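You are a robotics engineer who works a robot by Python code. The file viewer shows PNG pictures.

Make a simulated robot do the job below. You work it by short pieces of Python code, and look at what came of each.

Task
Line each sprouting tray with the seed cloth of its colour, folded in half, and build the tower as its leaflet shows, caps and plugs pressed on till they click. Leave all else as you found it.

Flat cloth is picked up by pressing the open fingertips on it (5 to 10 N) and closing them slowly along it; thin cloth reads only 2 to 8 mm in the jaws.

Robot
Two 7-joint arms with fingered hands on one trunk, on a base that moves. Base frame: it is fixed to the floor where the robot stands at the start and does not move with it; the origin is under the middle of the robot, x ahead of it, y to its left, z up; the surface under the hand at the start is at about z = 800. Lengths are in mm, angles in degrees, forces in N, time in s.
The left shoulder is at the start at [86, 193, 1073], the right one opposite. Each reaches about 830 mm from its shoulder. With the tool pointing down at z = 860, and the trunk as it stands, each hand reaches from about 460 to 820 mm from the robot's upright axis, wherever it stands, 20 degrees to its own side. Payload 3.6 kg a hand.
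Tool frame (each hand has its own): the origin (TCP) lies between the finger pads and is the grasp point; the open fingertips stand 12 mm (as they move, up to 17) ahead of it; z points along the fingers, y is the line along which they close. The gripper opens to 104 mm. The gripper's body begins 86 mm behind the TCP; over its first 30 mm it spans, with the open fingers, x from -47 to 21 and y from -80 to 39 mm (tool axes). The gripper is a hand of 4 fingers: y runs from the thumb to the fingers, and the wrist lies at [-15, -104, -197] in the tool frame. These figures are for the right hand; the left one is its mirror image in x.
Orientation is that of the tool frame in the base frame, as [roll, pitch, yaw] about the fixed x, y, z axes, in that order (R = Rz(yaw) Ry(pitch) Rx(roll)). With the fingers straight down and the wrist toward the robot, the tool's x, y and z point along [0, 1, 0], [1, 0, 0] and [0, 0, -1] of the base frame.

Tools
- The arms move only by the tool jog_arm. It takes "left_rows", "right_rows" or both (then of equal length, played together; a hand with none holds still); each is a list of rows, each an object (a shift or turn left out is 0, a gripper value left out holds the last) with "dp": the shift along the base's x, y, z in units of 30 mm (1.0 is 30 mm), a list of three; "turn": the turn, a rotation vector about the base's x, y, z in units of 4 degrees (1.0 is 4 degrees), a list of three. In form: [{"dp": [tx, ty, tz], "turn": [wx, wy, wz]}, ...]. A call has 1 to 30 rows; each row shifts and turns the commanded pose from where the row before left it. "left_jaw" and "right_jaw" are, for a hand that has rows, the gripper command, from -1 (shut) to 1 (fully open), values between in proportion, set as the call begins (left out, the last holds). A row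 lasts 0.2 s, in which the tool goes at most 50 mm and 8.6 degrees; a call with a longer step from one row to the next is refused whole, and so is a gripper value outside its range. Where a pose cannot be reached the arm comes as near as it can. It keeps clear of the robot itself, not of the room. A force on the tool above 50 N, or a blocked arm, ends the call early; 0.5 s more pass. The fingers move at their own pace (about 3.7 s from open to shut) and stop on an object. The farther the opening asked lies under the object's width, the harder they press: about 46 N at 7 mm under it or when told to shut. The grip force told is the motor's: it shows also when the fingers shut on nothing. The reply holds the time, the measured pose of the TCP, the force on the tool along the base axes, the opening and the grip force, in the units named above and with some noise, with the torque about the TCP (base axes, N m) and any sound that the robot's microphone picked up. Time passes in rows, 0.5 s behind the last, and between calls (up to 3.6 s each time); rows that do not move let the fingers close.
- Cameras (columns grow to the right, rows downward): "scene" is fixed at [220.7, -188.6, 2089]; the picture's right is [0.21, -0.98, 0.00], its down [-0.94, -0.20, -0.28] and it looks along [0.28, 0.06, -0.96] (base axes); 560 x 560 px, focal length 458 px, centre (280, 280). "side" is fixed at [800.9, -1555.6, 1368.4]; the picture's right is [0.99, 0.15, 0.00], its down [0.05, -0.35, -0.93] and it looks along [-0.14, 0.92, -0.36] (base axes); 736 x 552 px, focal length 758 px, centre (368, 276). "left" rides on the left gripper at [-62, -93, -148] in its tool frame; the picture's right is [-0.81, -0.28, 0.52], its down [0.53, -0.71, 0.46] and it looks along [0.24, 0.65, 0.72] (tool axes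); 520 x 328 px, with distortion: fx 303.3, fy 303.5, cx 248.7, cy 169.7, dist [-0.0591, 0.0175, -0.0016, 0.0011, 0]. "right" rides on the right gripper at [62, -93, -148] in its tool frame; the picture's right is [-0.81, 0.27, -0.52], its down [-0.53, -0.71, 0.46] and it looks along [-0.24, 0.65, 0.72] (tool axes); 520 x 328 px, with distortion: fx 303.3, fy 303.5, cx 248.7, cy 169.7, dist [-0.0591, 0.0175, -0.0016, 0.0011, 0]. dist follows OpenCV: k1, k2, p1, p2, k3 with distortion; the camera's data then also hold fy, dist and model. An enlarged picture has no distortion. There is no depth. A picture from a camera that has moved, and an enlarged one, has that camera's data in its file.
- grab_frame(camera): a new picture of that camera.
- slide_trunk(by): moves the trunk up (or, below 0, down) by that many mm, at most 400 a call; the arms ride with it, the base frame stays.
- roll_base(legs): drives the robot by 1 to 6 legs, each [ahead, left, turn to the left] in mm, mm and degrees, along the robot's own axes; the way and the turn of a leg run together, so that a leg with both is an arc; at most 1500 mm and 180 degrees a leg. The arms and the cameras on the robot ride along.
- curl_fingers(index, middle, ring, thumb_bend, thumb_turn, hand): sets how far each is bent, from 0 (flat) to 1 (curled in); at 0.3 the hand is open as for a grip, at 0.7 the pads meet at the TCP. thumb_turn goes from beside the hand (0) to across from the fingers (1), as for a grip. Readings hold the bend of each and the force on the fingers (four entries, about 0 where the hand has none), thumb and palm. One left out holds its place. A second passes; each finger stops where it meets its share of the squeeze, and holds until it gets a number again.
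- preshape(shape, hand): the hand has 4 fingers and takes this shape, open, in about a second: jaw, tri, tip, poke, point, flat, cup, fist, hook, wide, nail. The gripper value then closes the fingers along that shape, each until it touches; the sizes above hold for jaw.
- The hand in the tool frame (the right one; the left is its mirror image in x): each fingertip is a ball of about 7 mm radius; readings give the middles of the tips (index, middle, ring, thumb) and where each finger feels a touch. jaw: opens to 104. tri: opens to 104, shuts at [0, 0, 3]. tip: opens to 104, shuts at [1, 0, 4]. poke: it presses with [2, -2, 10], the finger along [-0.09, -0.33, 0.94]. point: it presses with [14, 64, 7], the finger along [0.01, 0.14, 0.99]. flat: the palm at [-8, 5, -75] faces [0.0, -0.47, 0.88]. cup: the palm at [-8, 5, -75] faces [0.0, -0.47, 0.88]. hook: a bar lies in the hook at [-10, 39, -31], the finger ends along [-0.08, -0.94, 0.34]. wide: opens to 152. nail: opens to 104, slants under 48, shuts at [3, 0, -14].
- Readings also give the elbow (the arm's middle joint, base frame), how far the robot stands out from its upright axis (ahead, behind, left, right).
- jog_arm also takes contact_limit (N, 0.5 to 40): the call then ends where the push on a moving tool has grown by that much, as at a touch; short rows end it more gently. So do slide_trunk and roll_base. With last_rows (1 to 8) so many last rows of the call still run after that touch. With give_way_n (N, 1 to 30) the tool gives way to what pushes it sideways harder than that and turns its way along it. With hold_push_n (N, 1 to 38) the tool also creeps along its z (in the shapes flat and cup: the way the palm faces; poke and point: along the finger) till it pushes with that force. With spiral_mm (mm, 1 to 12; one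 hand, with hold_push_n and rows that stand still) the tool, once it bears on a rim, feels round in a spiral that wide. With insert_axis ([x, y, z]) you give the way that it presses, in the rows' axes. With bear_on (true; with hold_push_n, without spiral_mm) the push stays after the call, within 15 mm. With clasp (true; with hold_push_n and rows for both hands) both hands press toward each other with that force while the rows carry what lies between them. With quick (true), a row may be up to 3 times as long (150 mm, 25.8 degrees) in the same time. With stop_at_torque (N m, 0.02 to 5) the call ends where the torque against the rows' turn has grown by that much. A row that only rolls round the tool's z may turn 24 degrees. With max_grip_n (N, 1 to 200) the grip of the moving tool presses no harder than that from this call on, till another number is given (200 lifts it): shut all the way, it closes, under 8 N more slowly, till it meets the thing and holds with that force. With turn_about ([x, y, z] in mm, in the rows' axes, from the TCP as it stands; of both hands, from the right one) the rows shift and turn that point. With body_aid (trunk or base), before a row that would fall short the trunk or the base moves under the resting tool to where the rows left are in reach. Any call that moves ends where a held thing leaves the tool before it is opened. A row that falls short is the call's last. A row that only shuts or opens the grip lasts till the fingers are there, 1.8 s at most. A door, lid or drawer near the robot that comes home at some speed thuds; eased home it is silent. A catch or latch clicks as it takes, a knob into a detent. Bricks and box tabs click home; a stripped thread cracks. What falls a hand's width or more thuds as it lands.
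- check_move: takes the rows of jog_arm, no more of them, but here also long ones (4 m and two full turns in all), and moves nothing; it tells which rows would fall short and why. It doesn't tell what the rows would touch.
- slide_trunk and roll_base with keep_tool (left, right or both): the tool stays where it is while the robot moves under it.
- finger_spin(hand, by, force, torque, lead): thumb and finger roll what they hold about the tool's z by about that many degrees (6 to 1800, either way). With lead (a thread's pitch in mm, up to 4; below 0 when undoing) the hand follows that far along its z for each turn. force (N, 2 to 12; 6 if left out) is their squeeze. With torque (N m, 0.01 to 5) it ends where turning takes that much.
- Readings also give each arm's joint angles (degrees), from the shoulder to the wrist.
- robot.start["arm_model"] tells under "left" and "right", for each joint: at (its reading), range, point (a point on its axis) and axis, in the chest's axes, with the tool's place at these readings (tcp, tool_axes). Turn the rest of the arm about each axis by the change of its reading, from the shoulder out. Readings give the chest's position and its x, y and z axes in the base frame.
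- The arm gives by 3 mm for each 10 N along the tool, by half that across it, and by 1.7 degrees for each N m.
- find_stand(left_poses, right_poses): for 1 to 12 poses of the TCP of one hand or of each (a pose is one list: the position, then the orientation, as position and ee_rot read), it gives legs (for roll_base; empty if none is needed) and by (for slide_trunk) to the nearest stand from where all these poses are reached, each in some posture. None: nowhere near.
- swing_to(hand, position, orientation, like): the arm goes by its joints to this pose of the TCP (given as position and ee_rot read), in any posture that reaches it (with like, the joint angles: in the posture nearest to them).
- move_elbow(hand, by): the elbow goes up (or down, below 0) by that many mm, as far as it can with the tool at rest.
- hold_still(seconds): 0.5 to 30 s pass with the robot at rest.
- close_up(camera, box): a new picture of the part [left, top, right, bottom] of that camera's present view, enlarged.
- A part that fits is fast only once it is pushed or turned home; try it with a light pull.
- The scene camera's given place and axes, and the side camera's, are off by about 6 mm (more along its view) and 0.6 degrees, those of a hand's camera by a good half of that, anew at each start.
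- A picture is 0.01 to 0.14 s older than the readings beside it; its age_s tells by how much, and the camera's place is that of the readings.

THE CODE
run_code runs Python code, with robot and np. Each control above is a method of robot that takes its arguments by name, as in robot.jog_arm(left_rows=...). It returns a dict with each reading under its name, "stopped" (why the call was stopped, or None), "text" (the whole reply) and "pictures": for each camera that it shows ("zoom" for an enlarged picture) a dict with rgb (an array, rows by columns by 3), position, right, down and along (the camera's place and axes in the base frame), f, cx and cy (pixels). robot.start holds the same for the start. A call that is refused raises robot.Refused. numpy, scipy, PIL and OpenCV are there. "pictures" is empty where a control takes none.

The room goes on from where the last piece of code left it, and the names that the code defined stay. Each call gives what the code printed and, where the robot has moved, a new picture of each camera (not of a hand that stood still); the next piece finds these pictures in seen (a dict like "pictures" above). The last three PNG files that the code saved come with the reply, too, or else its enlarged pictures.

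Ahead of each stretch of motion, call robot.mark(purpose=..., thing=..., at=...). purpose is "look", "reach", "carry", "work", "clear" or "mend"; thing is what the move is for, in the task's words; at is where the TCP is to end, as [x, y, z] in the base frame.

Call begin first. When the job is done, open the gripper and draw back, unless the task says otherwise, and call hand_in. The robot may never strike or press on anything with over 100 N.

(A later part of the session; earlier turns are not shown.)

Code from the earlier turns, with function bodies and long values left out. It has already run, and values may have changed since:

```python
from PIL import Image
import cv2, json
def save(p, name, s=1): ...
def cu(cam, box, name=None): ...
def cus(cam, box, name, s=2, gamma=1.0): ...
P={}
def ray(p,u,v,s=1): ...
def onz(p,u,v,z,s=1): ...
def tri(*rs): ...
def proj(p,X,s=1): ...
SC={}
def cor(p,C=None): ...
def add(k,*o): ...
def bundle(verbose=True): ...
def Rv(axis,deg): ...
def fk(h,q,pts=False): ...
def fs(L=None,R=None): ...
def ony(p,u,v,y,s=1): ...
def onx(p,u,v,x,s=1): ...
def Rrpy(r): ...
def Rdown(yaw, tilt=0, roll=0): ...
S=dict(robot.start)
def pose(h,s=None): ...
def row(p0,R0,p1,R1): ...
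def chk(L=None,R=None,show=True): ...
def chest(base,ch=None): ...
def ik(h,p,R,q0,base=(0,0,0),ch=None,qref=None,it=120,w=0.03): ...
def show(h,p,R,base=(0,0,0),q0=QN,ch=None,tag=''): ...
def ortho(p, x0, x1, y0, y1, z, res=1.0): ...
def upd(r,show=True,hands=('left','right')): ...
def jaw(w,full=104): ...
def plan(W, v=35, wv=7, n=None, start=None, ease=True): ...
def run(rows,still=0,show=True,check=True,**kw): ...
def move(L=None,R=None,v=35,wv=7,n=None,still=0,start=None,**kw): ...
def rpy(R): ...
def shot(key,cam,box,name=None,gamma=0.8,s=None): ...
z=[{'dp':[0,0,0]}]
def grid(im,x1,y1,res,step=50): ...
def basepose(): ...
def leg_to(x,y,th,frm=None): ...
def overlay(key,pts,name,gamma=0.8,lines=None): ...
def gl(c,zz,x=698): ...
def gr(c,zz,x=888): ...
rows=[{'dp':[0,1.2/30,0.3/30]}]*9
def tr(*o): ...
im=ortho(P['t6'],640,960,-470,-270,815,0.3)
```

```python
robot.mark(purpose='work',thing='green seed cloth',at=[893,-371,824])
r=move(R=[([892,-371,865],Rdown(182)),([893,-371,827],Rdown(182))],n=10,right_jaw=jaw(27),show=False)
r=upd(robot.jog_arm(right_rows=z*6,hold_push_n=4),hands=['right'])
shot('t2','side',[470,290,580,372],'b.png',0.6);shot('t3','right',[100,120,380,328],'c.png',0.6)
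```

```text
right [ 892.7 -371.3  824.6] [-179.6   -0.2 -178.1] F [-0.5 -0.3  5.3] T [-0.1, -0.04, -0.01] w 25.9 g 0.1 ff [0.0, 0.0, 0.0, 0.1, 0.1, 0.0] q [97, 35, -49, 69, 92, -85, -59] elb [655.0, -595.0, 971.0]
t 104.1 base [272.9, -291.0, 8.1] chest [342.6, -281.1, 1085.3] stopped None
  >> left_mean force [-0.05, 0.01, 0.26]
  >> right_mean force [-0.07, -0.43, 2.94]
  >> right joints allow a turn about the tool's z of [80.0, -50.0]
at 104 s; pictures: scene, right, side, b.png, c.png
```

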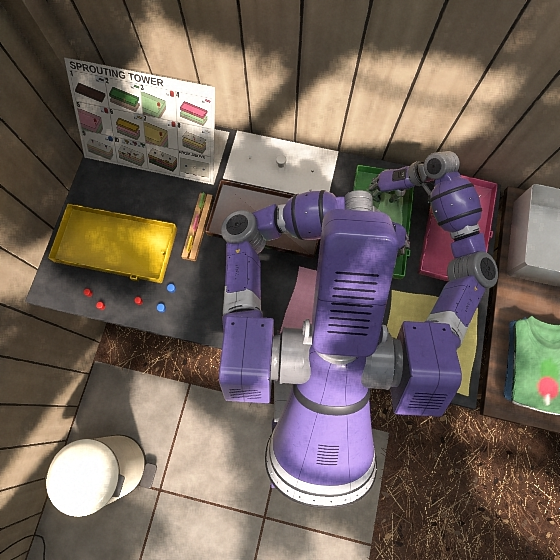

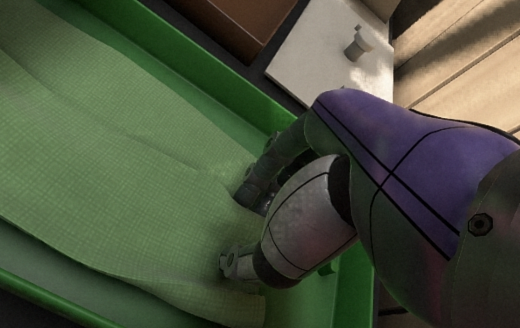

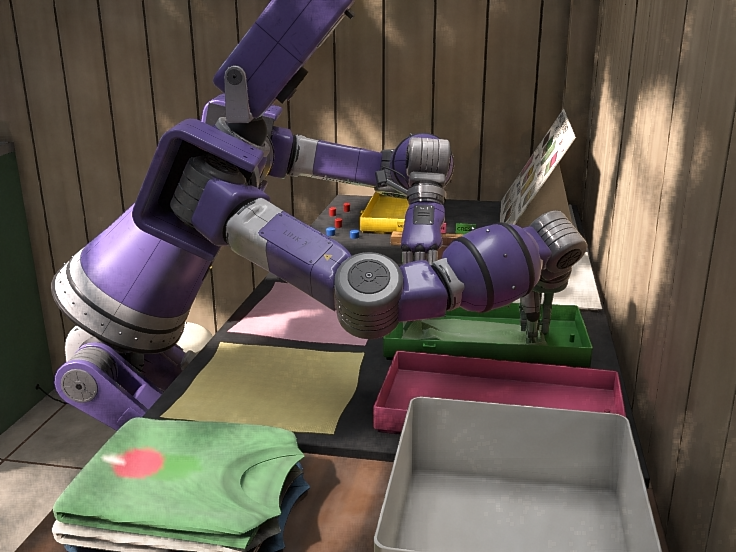

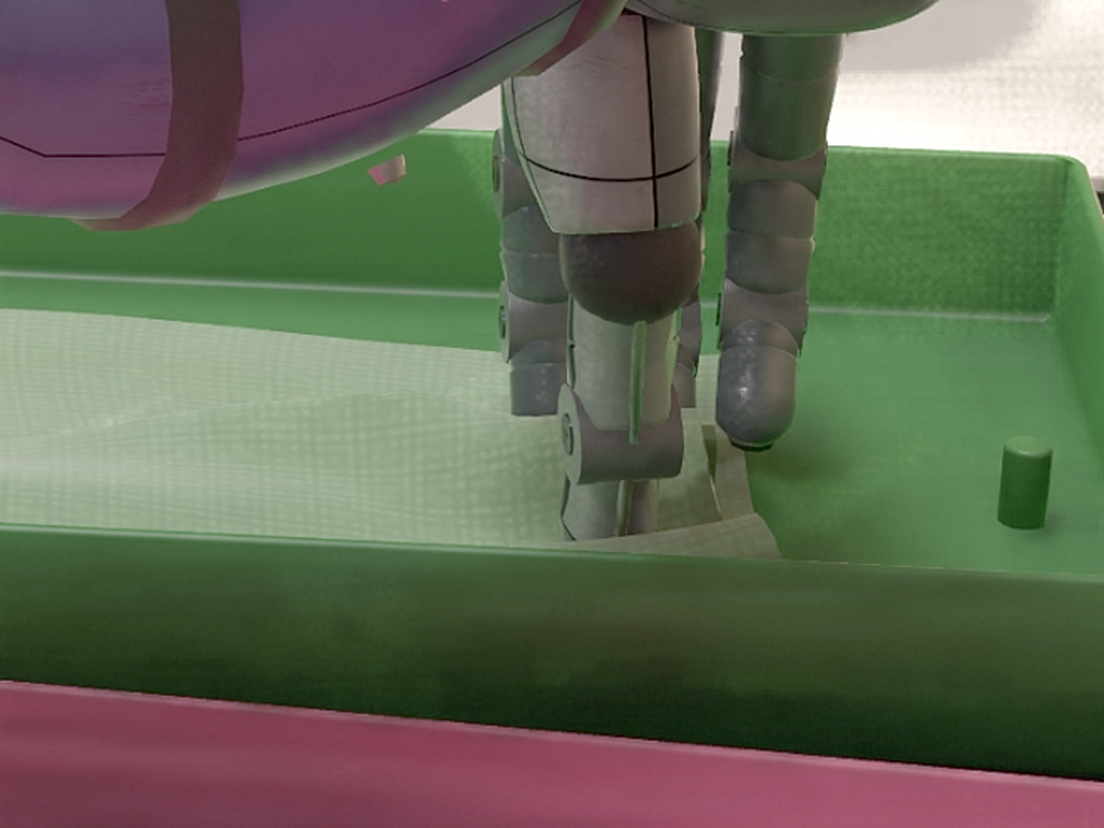

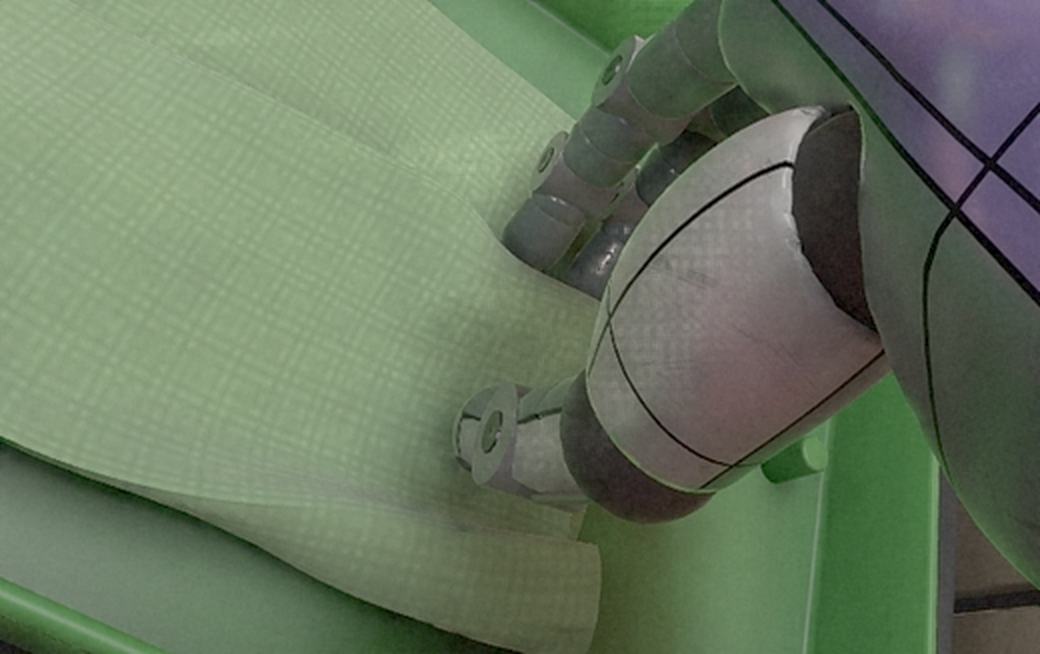

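```python
def enh(key,name,lo=1,hi=99.5,s=None,sig=None):
    p=P[key]; a=np.asarray(p['rgb']).astype(np.float32); s=s or SC[key]
    if sig: a=a/ (cv2.GaussianBlur(a.mean(2),(0,0),sig)[...,None]+8)
    l,h=np.percentile(a,[lo,hi]); a=np.clip((a-l)/(h-l),0,1)*255
    Image.fromarray(a.astype(np.uint8)).resize((int(a.shape[1]*s),int(a.shape[0]*s)),Image.LANCZOS).save(name)
shot('t2','side',[515,312,563,348]); enh('t2','a.png')
shot('t3','right',[170,140,290,260]); enh('t3','b.png',sig=40)
shot('t7','scene',[352,170,412,230]); enh('t7','c.png',hi=92)
```

```text
at 104 s; pictures: a.png, b.png, c.png
```

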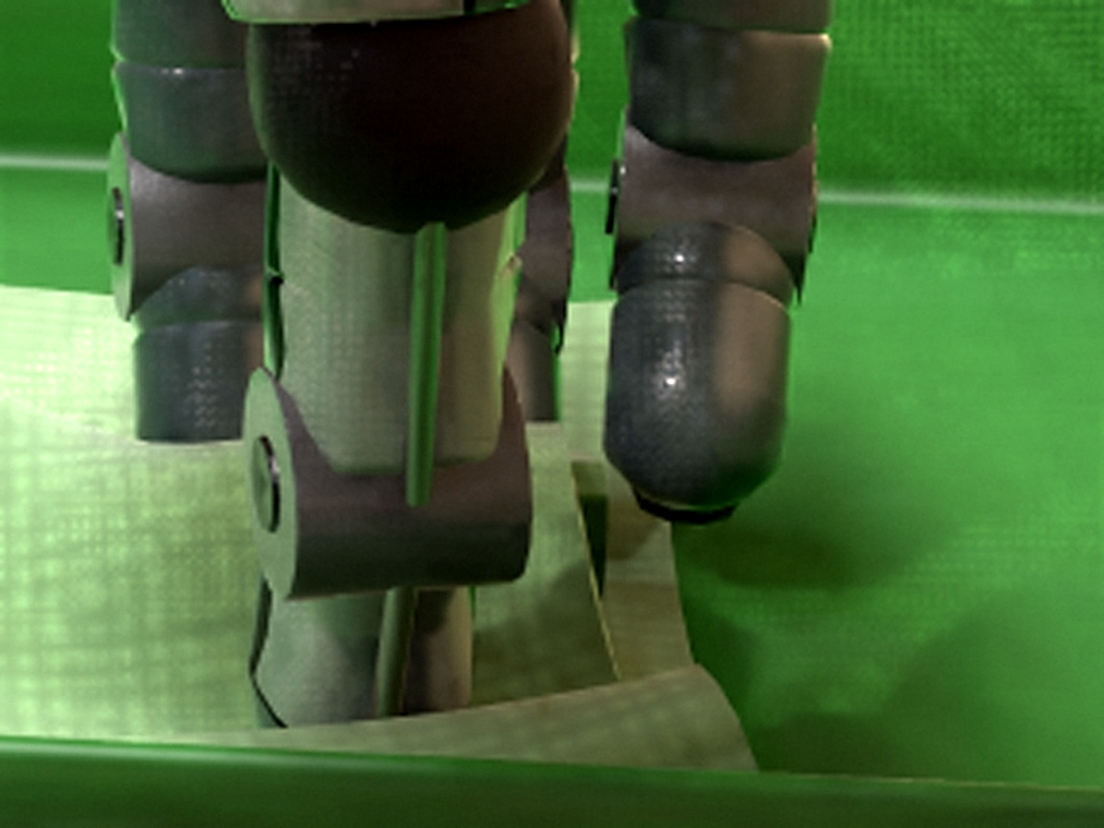

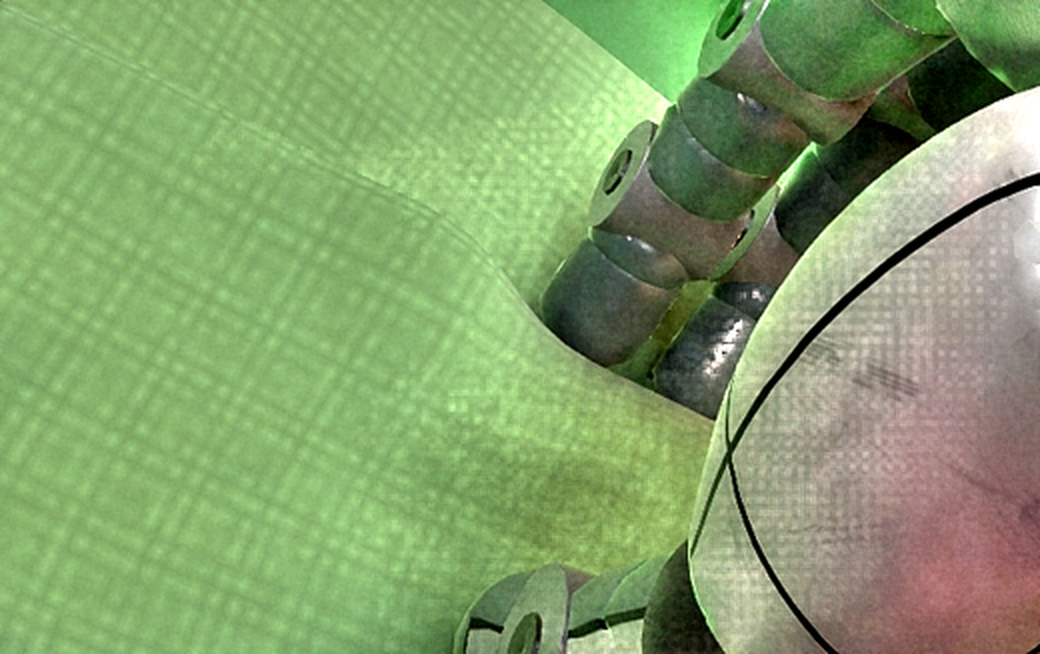

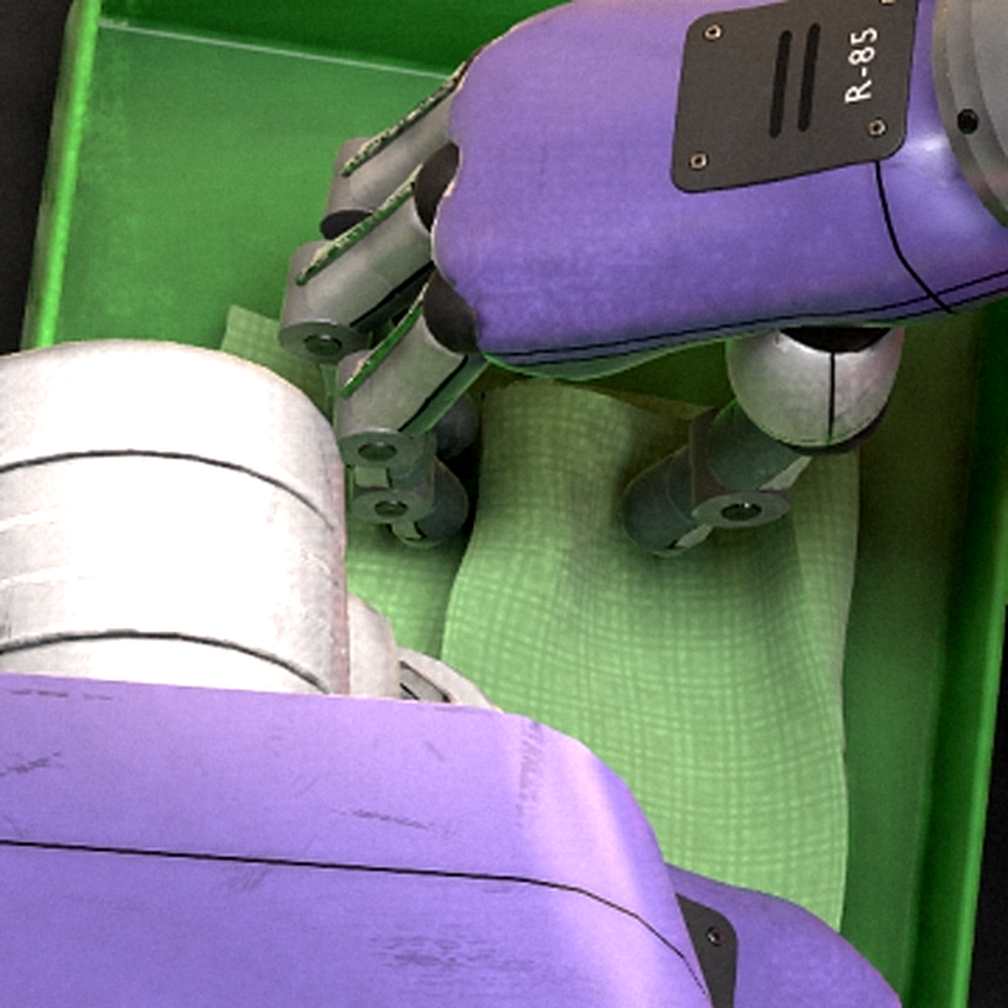

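```python
robot.mark(purpose='mend',thing='green seed cloth',at=[893,-366,828])
r=move(L=[([702,-373,870],Rdown(2)),([703,-373,836],Rdown(2))],R=[([893,-370,827],Rdown(182)),([893,-368,829],Rdown(182))],n=7,left_jaw=jaw(34),show=False)
r=upd(robot.jog_arm(left_rows=z*8,right_rows=z*8,left_jaw=jaw(1),right_jaw=jaw(1),max_grip_n=12))
print(S['left_fingertips'],S['right_fingertips'])
shot('t','left',[150,130,400,328],'a.png',0.6); shot('t3','right',[130,130,380,328],'c.png',0.6); shot('t2','side',[385,280,565,370],'b.png',0.6)
```

```text
left [ 702.9 -373.   835.9] [-179.9    0.1    2. ] F [ 0.1 -0.1  0.4] T [0.03, -0.01, -0.01] w 0.0 g 12.3 ff [0.0, 0.0, 0.1, 0.1, 0.1, 0.0] q [104, 13, -75, 102, 81, -68, -13] elb [617.0, -3.0, 974.0]
right [ 893.  -367.5  826.6] [ 179.9    0.2 -177.6] F [-0.1 -0.4  0.7] T [0.03, -0.02, -0.03] w 5.9 g 12.1 ff [0.0, 0.1, 0.0, 0.0, 0.0, 0.1] q [98, 35, -49, 69, 92, -85, -59] elb [655.0, -594.0, 970.1]
t 109.4 base [273.0, -291.0, 8.1] chest [343.2, -281.2, 1084.2] stopped None
  >> left_mean force [0.09, -0.18, 0.32]
  >> right_mean force [-0.14, -0.39, 0.5]
  >> left joints allow a turn about the tool's z of [110.0, -160.0]
  >> right joints allow a turn about the tool's z of [120.0, -50.0]
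[[-7.7, 3.8, 4.3], [12.2, 3.3, 6.1], [27.9, 0.2, 0.2], [0.2, -11.3, 3.5]] [[6.4, 9.5, 3.9], [-10.5, 10.9, 4.0], [-28.7, 3.5, 0.1], [1.2, -7.4, 2.4]]
at 109 s; pictures: scene, right, left, side, a.png, c.png, b.png
```

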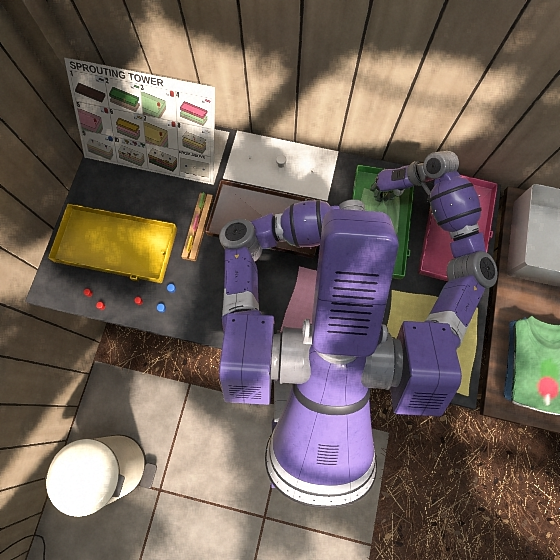

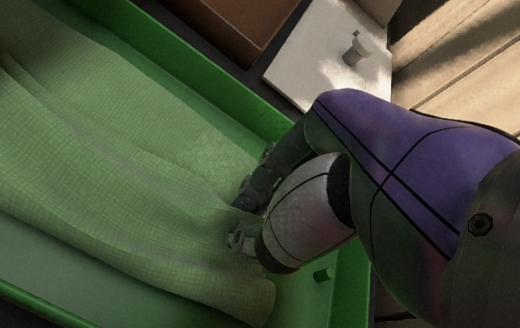

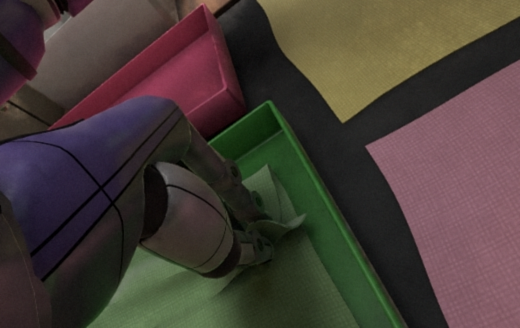

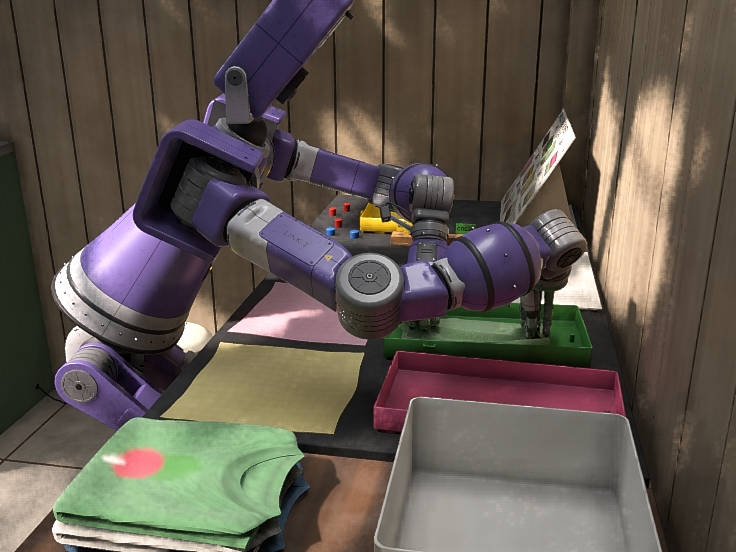

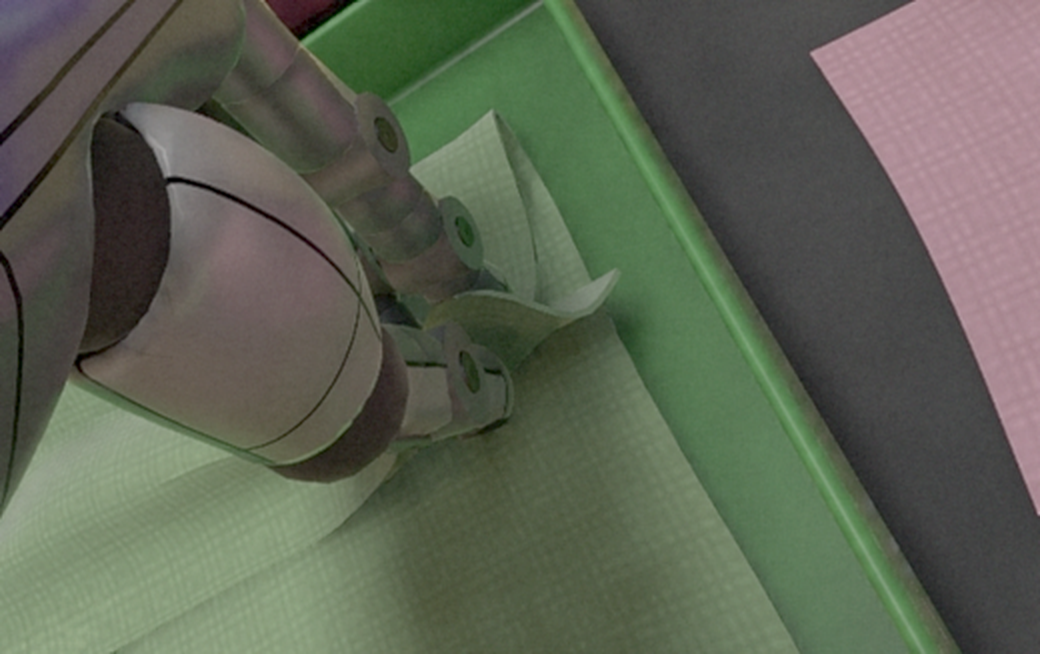

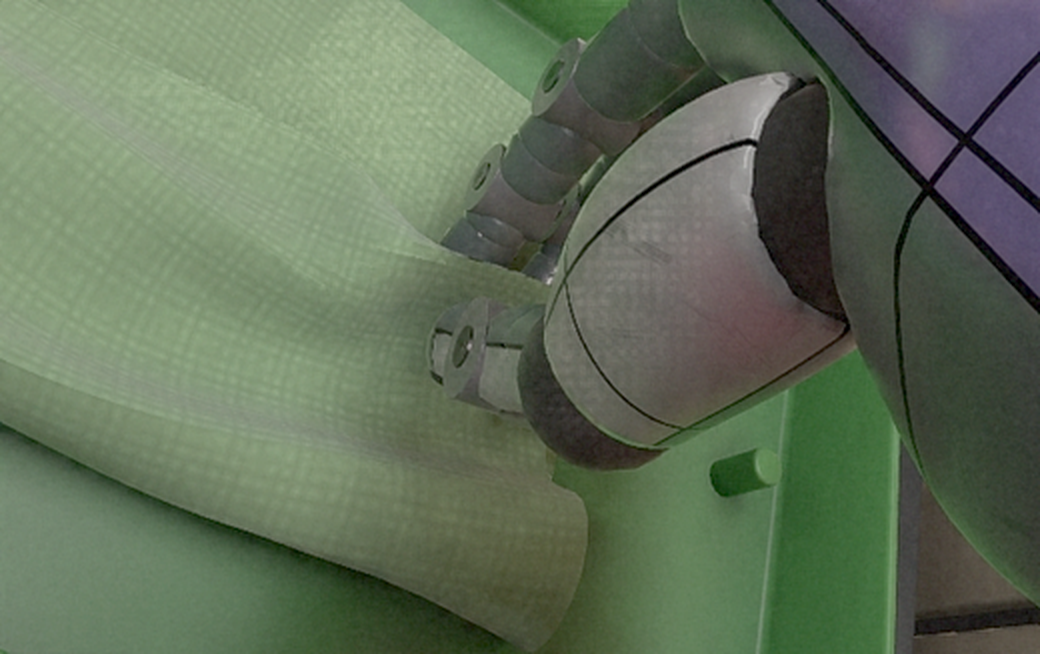

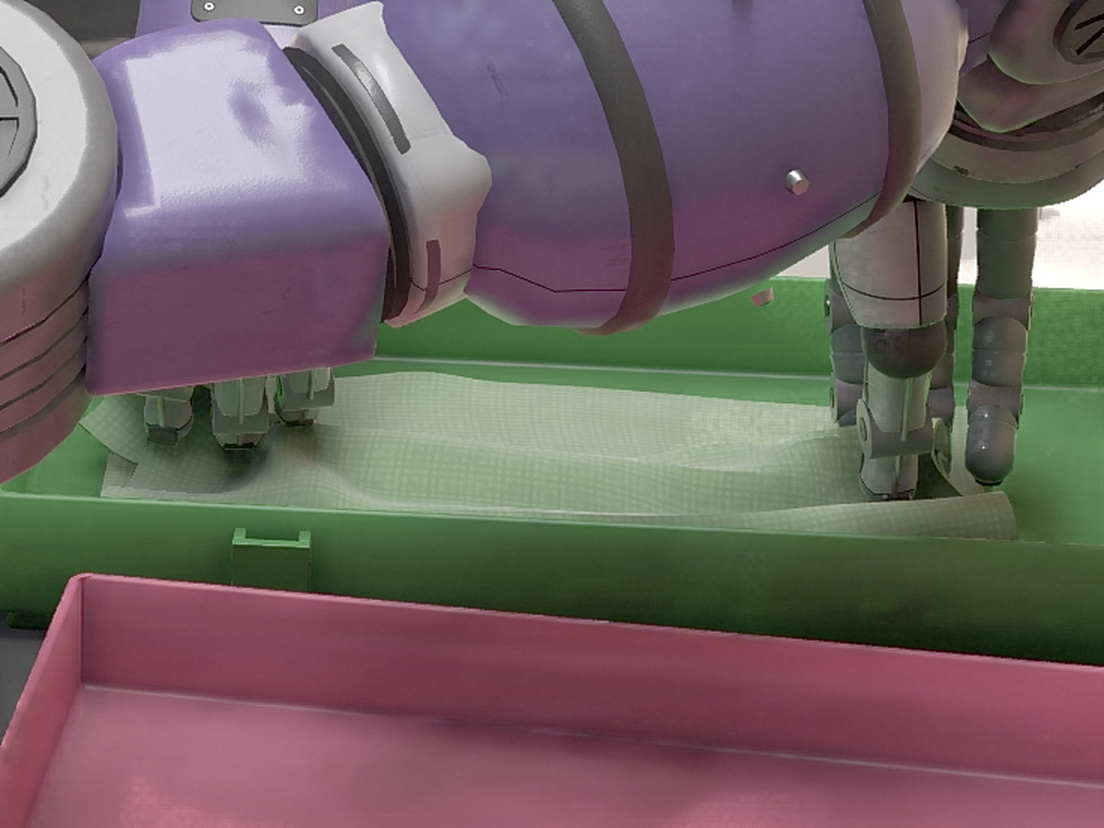

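```python
robot.mark(purpose='mend',thing='green seed cloth',at=[893,-362,876])
r=move(L=[([704,-362,880],Rdown(2))],R=[([893,-360,876],Rdown(182))],v=8)
shot('t','left',[60,130,400,328],'a.png',0.55); shot('t3','right',[0,30,380,328],'c.png',0.6); shot('t2','side',[385,270,565,370],'b.png',0.6)
```

```text
left [ 704.5 -362.4  879.6] [179.6   0.    2. ] F [ 0.2 -0.3  0.2] T [0.06, 0.01, -0.02] w 0.0 g 12.2 ff [0.1, 0.0, 0.1, 0.0, 0.0, 0.0] q [108, 14, -71, 103, 85, -71, -12] elb [621.0, 5.0, 994.0]
right [ 892.9 -360.9  876.6] [-180.    -0.1 -178. ] F [-0.1 -0.2  0.3] T [0.01, -0.02, -0.02] w 5.9 g 11.9 ff [0.0, 0.0, 0.0, 0.1, 0.1, 0.0] q [102, 34, -48, 70, 93, -89, -55] elb [664.0, -590.0, 991.0]
t 111.6 base [272.9, -291.0, 8.1] chest [343.2, -281.2, 1084.2] stopped None
  >> left joints allow a turn about the tool's z of [120.0, -170.0]
  >> right joints allow a turn about the tool's z of [220.0, -50.0]
at 112 s; pictures: scene, right, left, side, a.png, c.png, b.png
```

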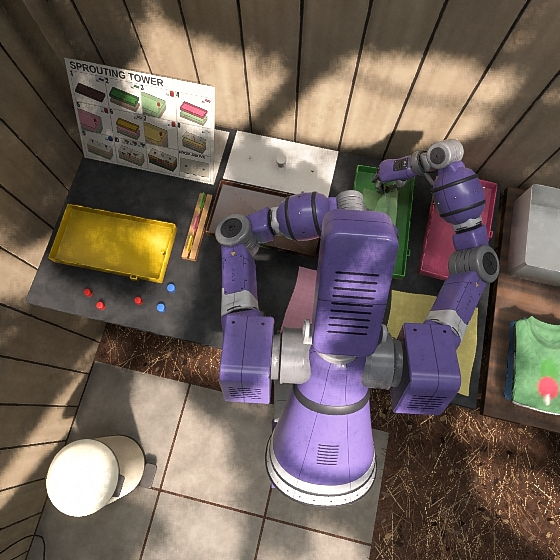

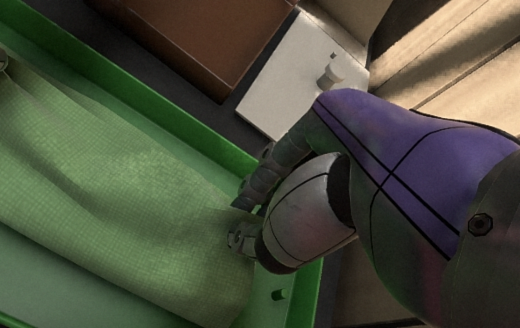

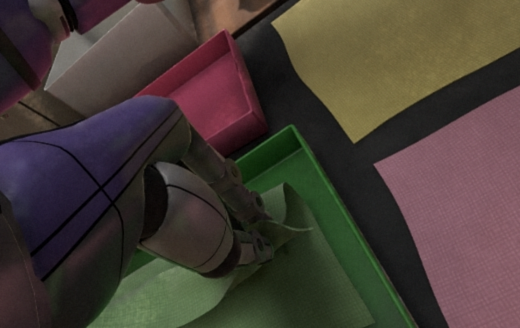

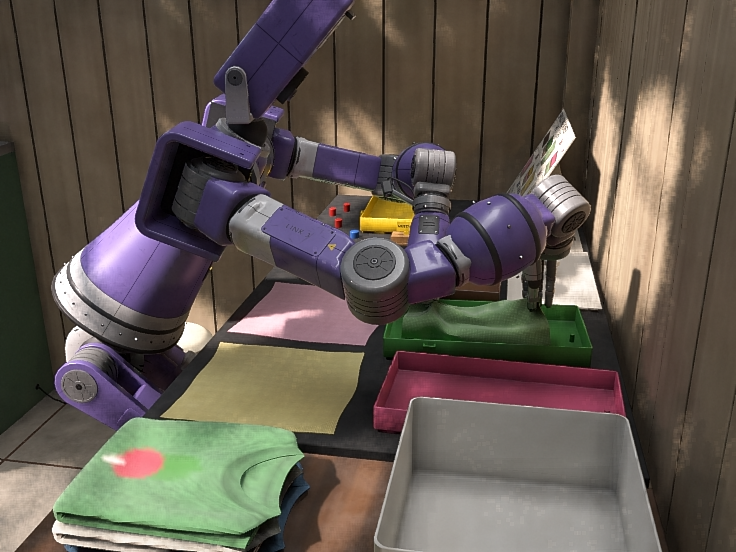

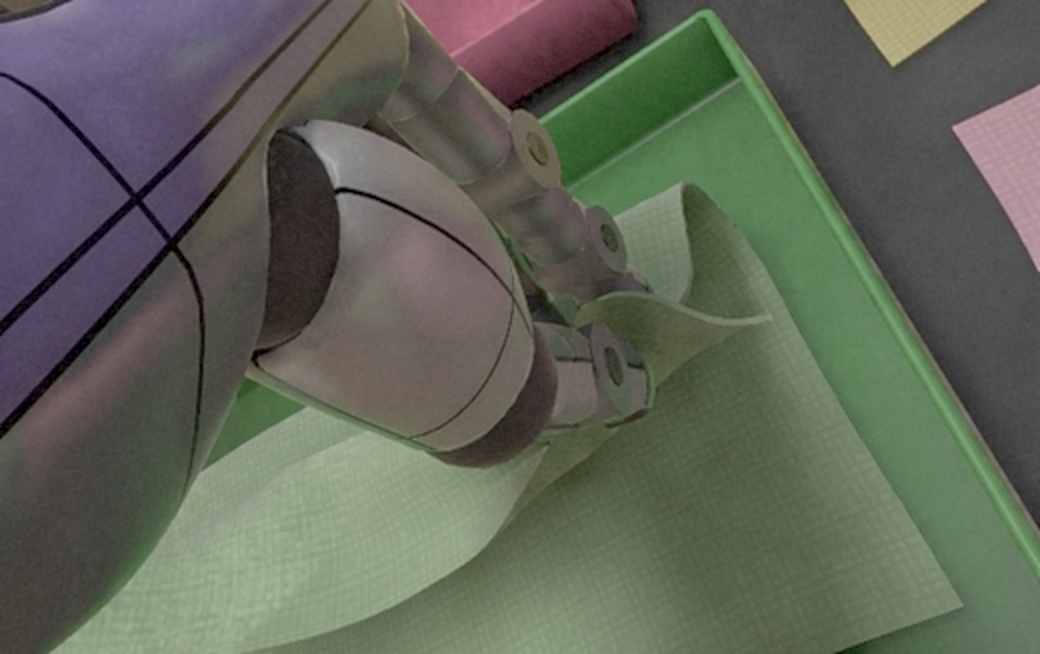

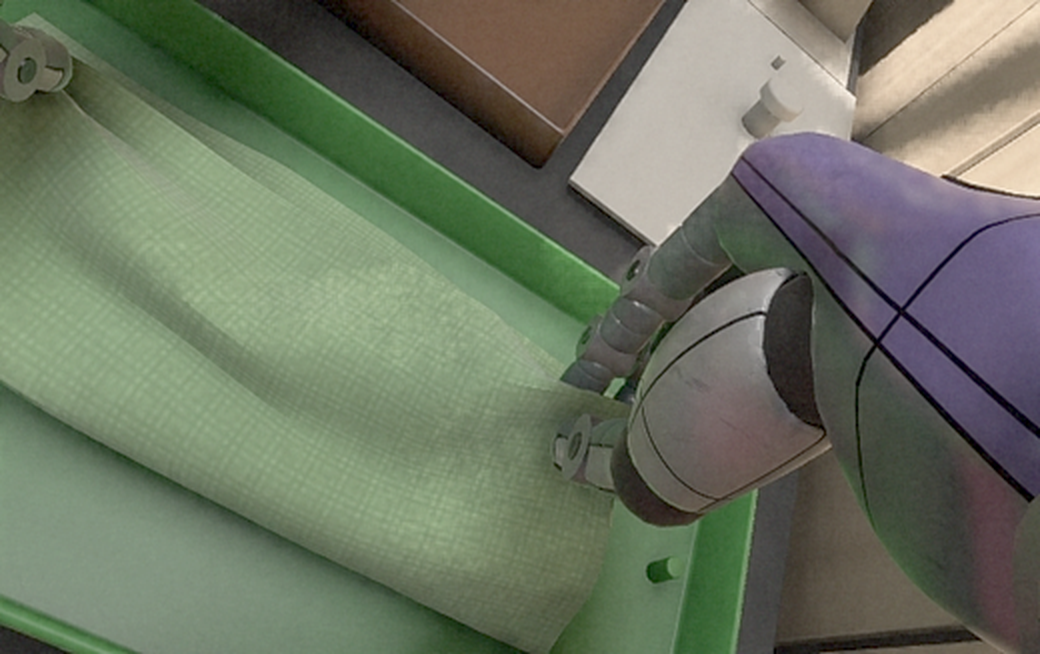

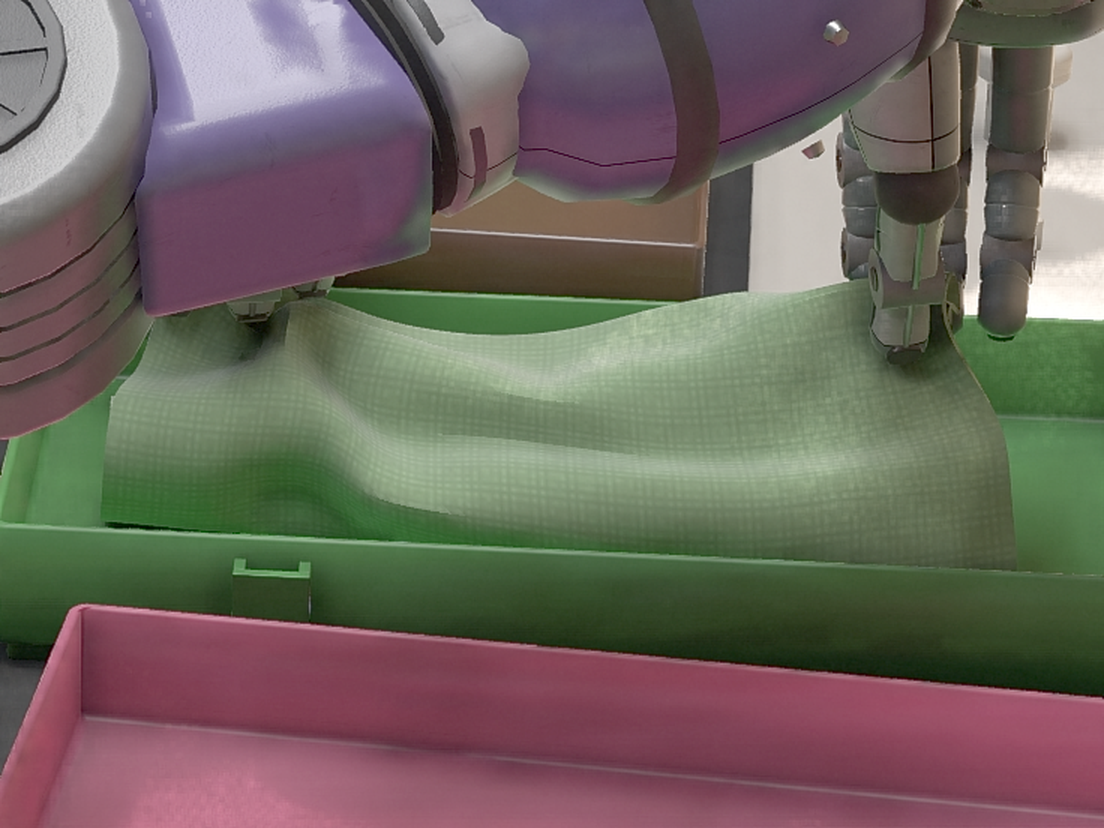

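```python
def curve_tri(ka,ptsA,kb,polyB):
    B=np.array(polyB,float); tt=np.linspace(0,len(B)-1,400); Bi=np.stack([np.interp(tt,np.arange(len(B)),B[:,i]) for i in (0,1)],1)
    qb=cor(P[kb]); qa=cor(P[ka]); rb=[ray(qb,u,v,SC[kb]) for u,v in Bi]
    for u,v in ptsA:
        ra=ray(qa,u,v,SC[ka]); c=[tri(ra,r_) for r_ in rb]; i=int(np.argmin([np.linalg.norm(np.cross(x-ra[0],ra[1])) for x,e in c])); print((u,v),c[i],Bi[i].round())
side=[(320,297),(380,318),(440,332),(490,335),(560,329),(640,311),(700,297),(740,293),(790,292),(865,283)]
curve_tri('t',[(545,445),(515,500),(480,555),(400,605),(320,635),(235,654)],'t2',side)
shot('t3','right',[0,40,260,230]); enh('t3','a.png',sig=50)
shot('t7','scene',[352,165,422,235]); enh('t7','b.png',hi=92)
shot('t8','side',[520,295,565,329]); enh('t8','c.png')
```

```text
(545, 445) (array([ 731.6, -348.2,  866.2]), array([2.2, 2.2])) [320. 297.]
(515, 500) (array([ 741.6, -342.2,  862.1]), array([0., 0.])) [350. 307.]
(480, 555) (array([ 757.1, -337.3,  855.9]), array([0., 0.])) [405. 324.]
(400, 605) (array([ 782.3, -336. ,  853.7]), array([0., 0.])) [495. 335.]
(320, 635) (array([ 803.2, -336.5,  857.6]), array([0., 0.])) [570. 327.]
(235, 654) (array([ 823.1, -338.7,  864.7]), array([0., 0.])) [643. 310.]
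at 112 s; pictures: a.png, b.png, c.png
```

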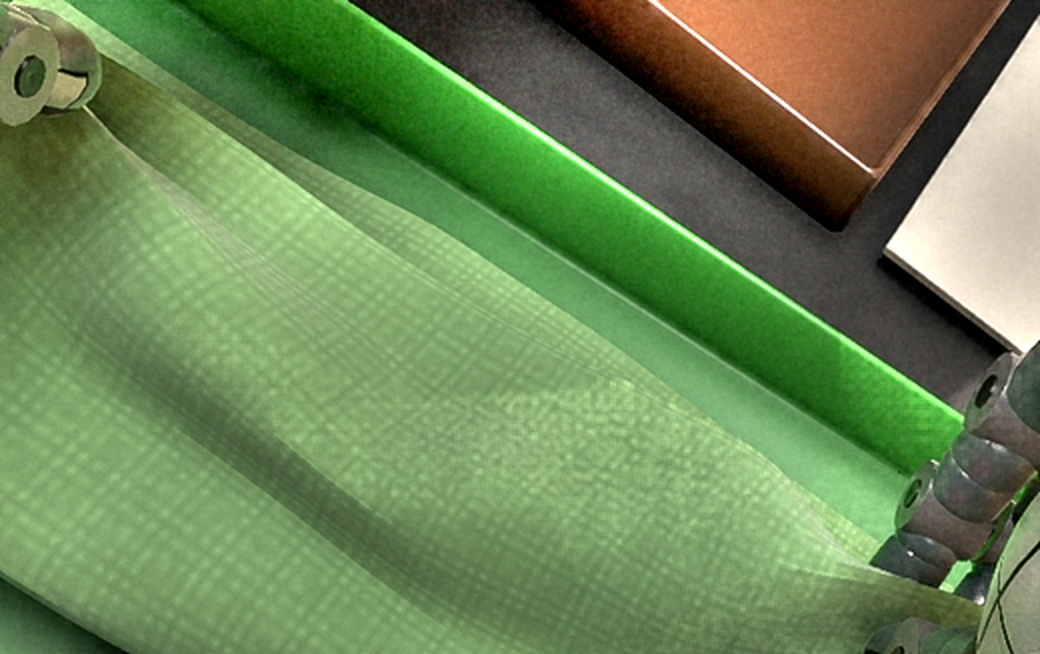

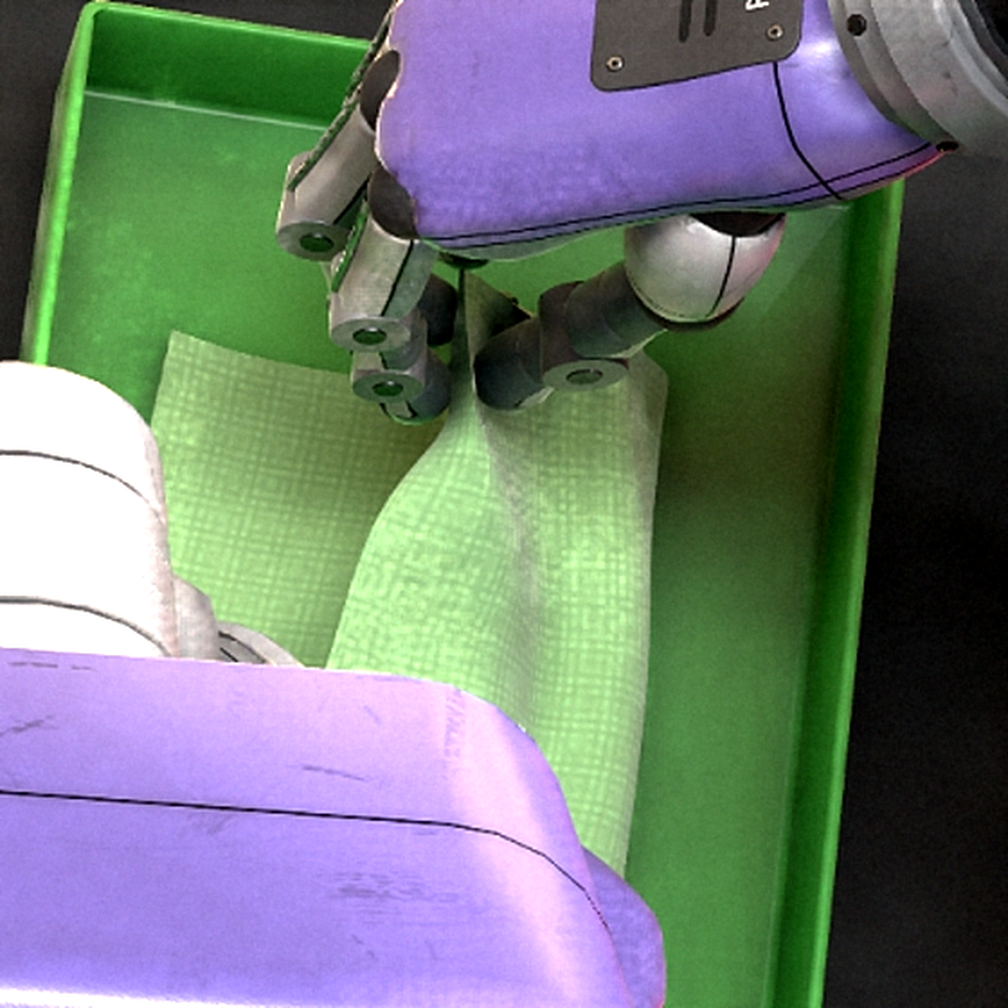

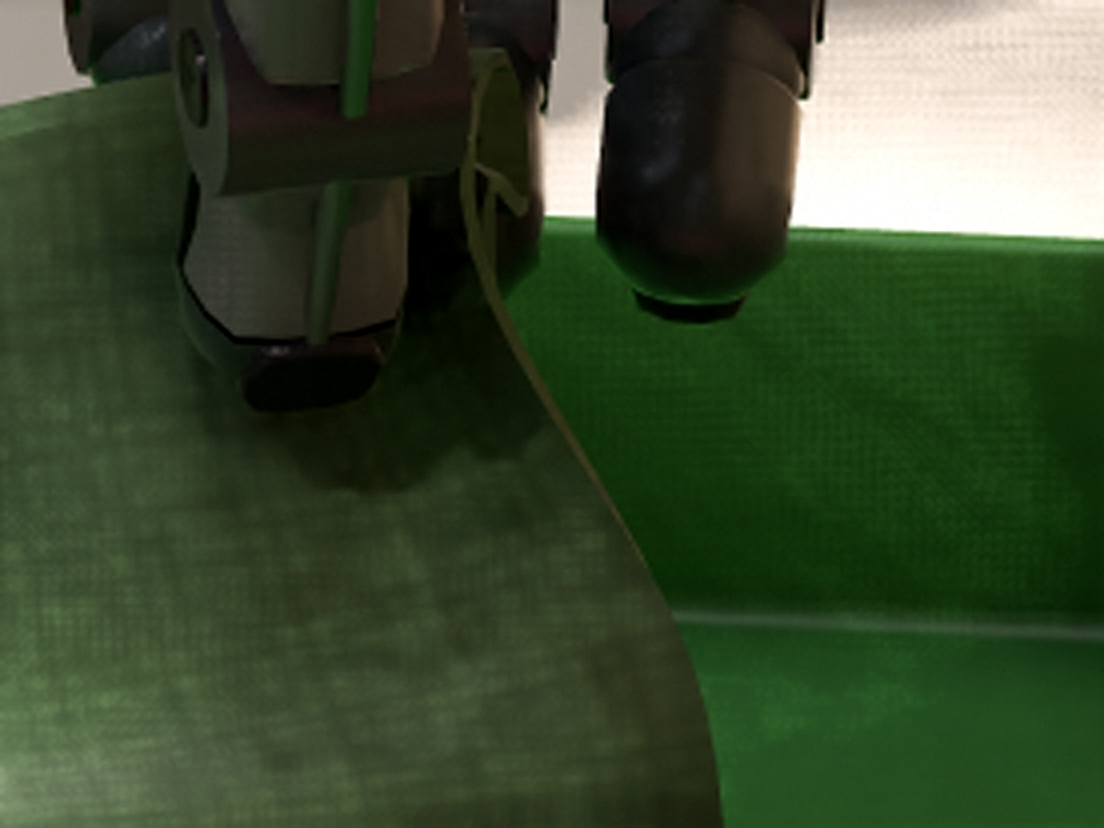

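```python
robot.mark(purpose='mend',thing='green seed cloth',at=[896,-346,848])
r=move(L=[([702,-358,862],Rdown(2)),([700,-346,850],Rdown(2))],R=[([894,-356,860],Rdown(182)),([897,-343,848],Rdown(182))],v=6)
shot('t','left',[60,130,400,328],'a.png',0.55); shot('t3','right',[0,30,380,328],'c.png',0.6); shot('t2','side',[385,270,565,370],'b.png',0.6)
```

```text
left [ 699.3 -345.9  850.1] [-179.9    0.1    2. ] F [ 0.5 -0.5  0.5] T [0.1, 0.01, -0.02] w 0.0 g 12.2 ff [0.0, 0.1, 0.0, 0.0, 0.1, 0.1] q [104, 18, -72, 106, 83, -70, -14] elb [610.0, 20.0, 977.0]
right [ 896.5 -342.6  848.1] [-180.    -0.2 -177.9] F [-0.4 -0.2  0.3] T [0.01, -0.04, -0.02] w 5.9 g 11.9 ff [0.0, 0.1, 0.0, 0.0, 0.0, 0.0] q [100, 32, -49, 68, 91, -86, -56] elb [666.0, -577.0, 978.0]
t 113.7 base [273.0, -291.0, 8.1] chest [343.2, -281.1, 1084.2] stopped None
  >> left joints allow a turn about the tool's z of [160.0, -170.0]
  >> right joints allow a turn about the tool's z of [210.0, -40.0]
at 114 s; pictures: scene, right, left, side, a.png, c.png, b.png
```

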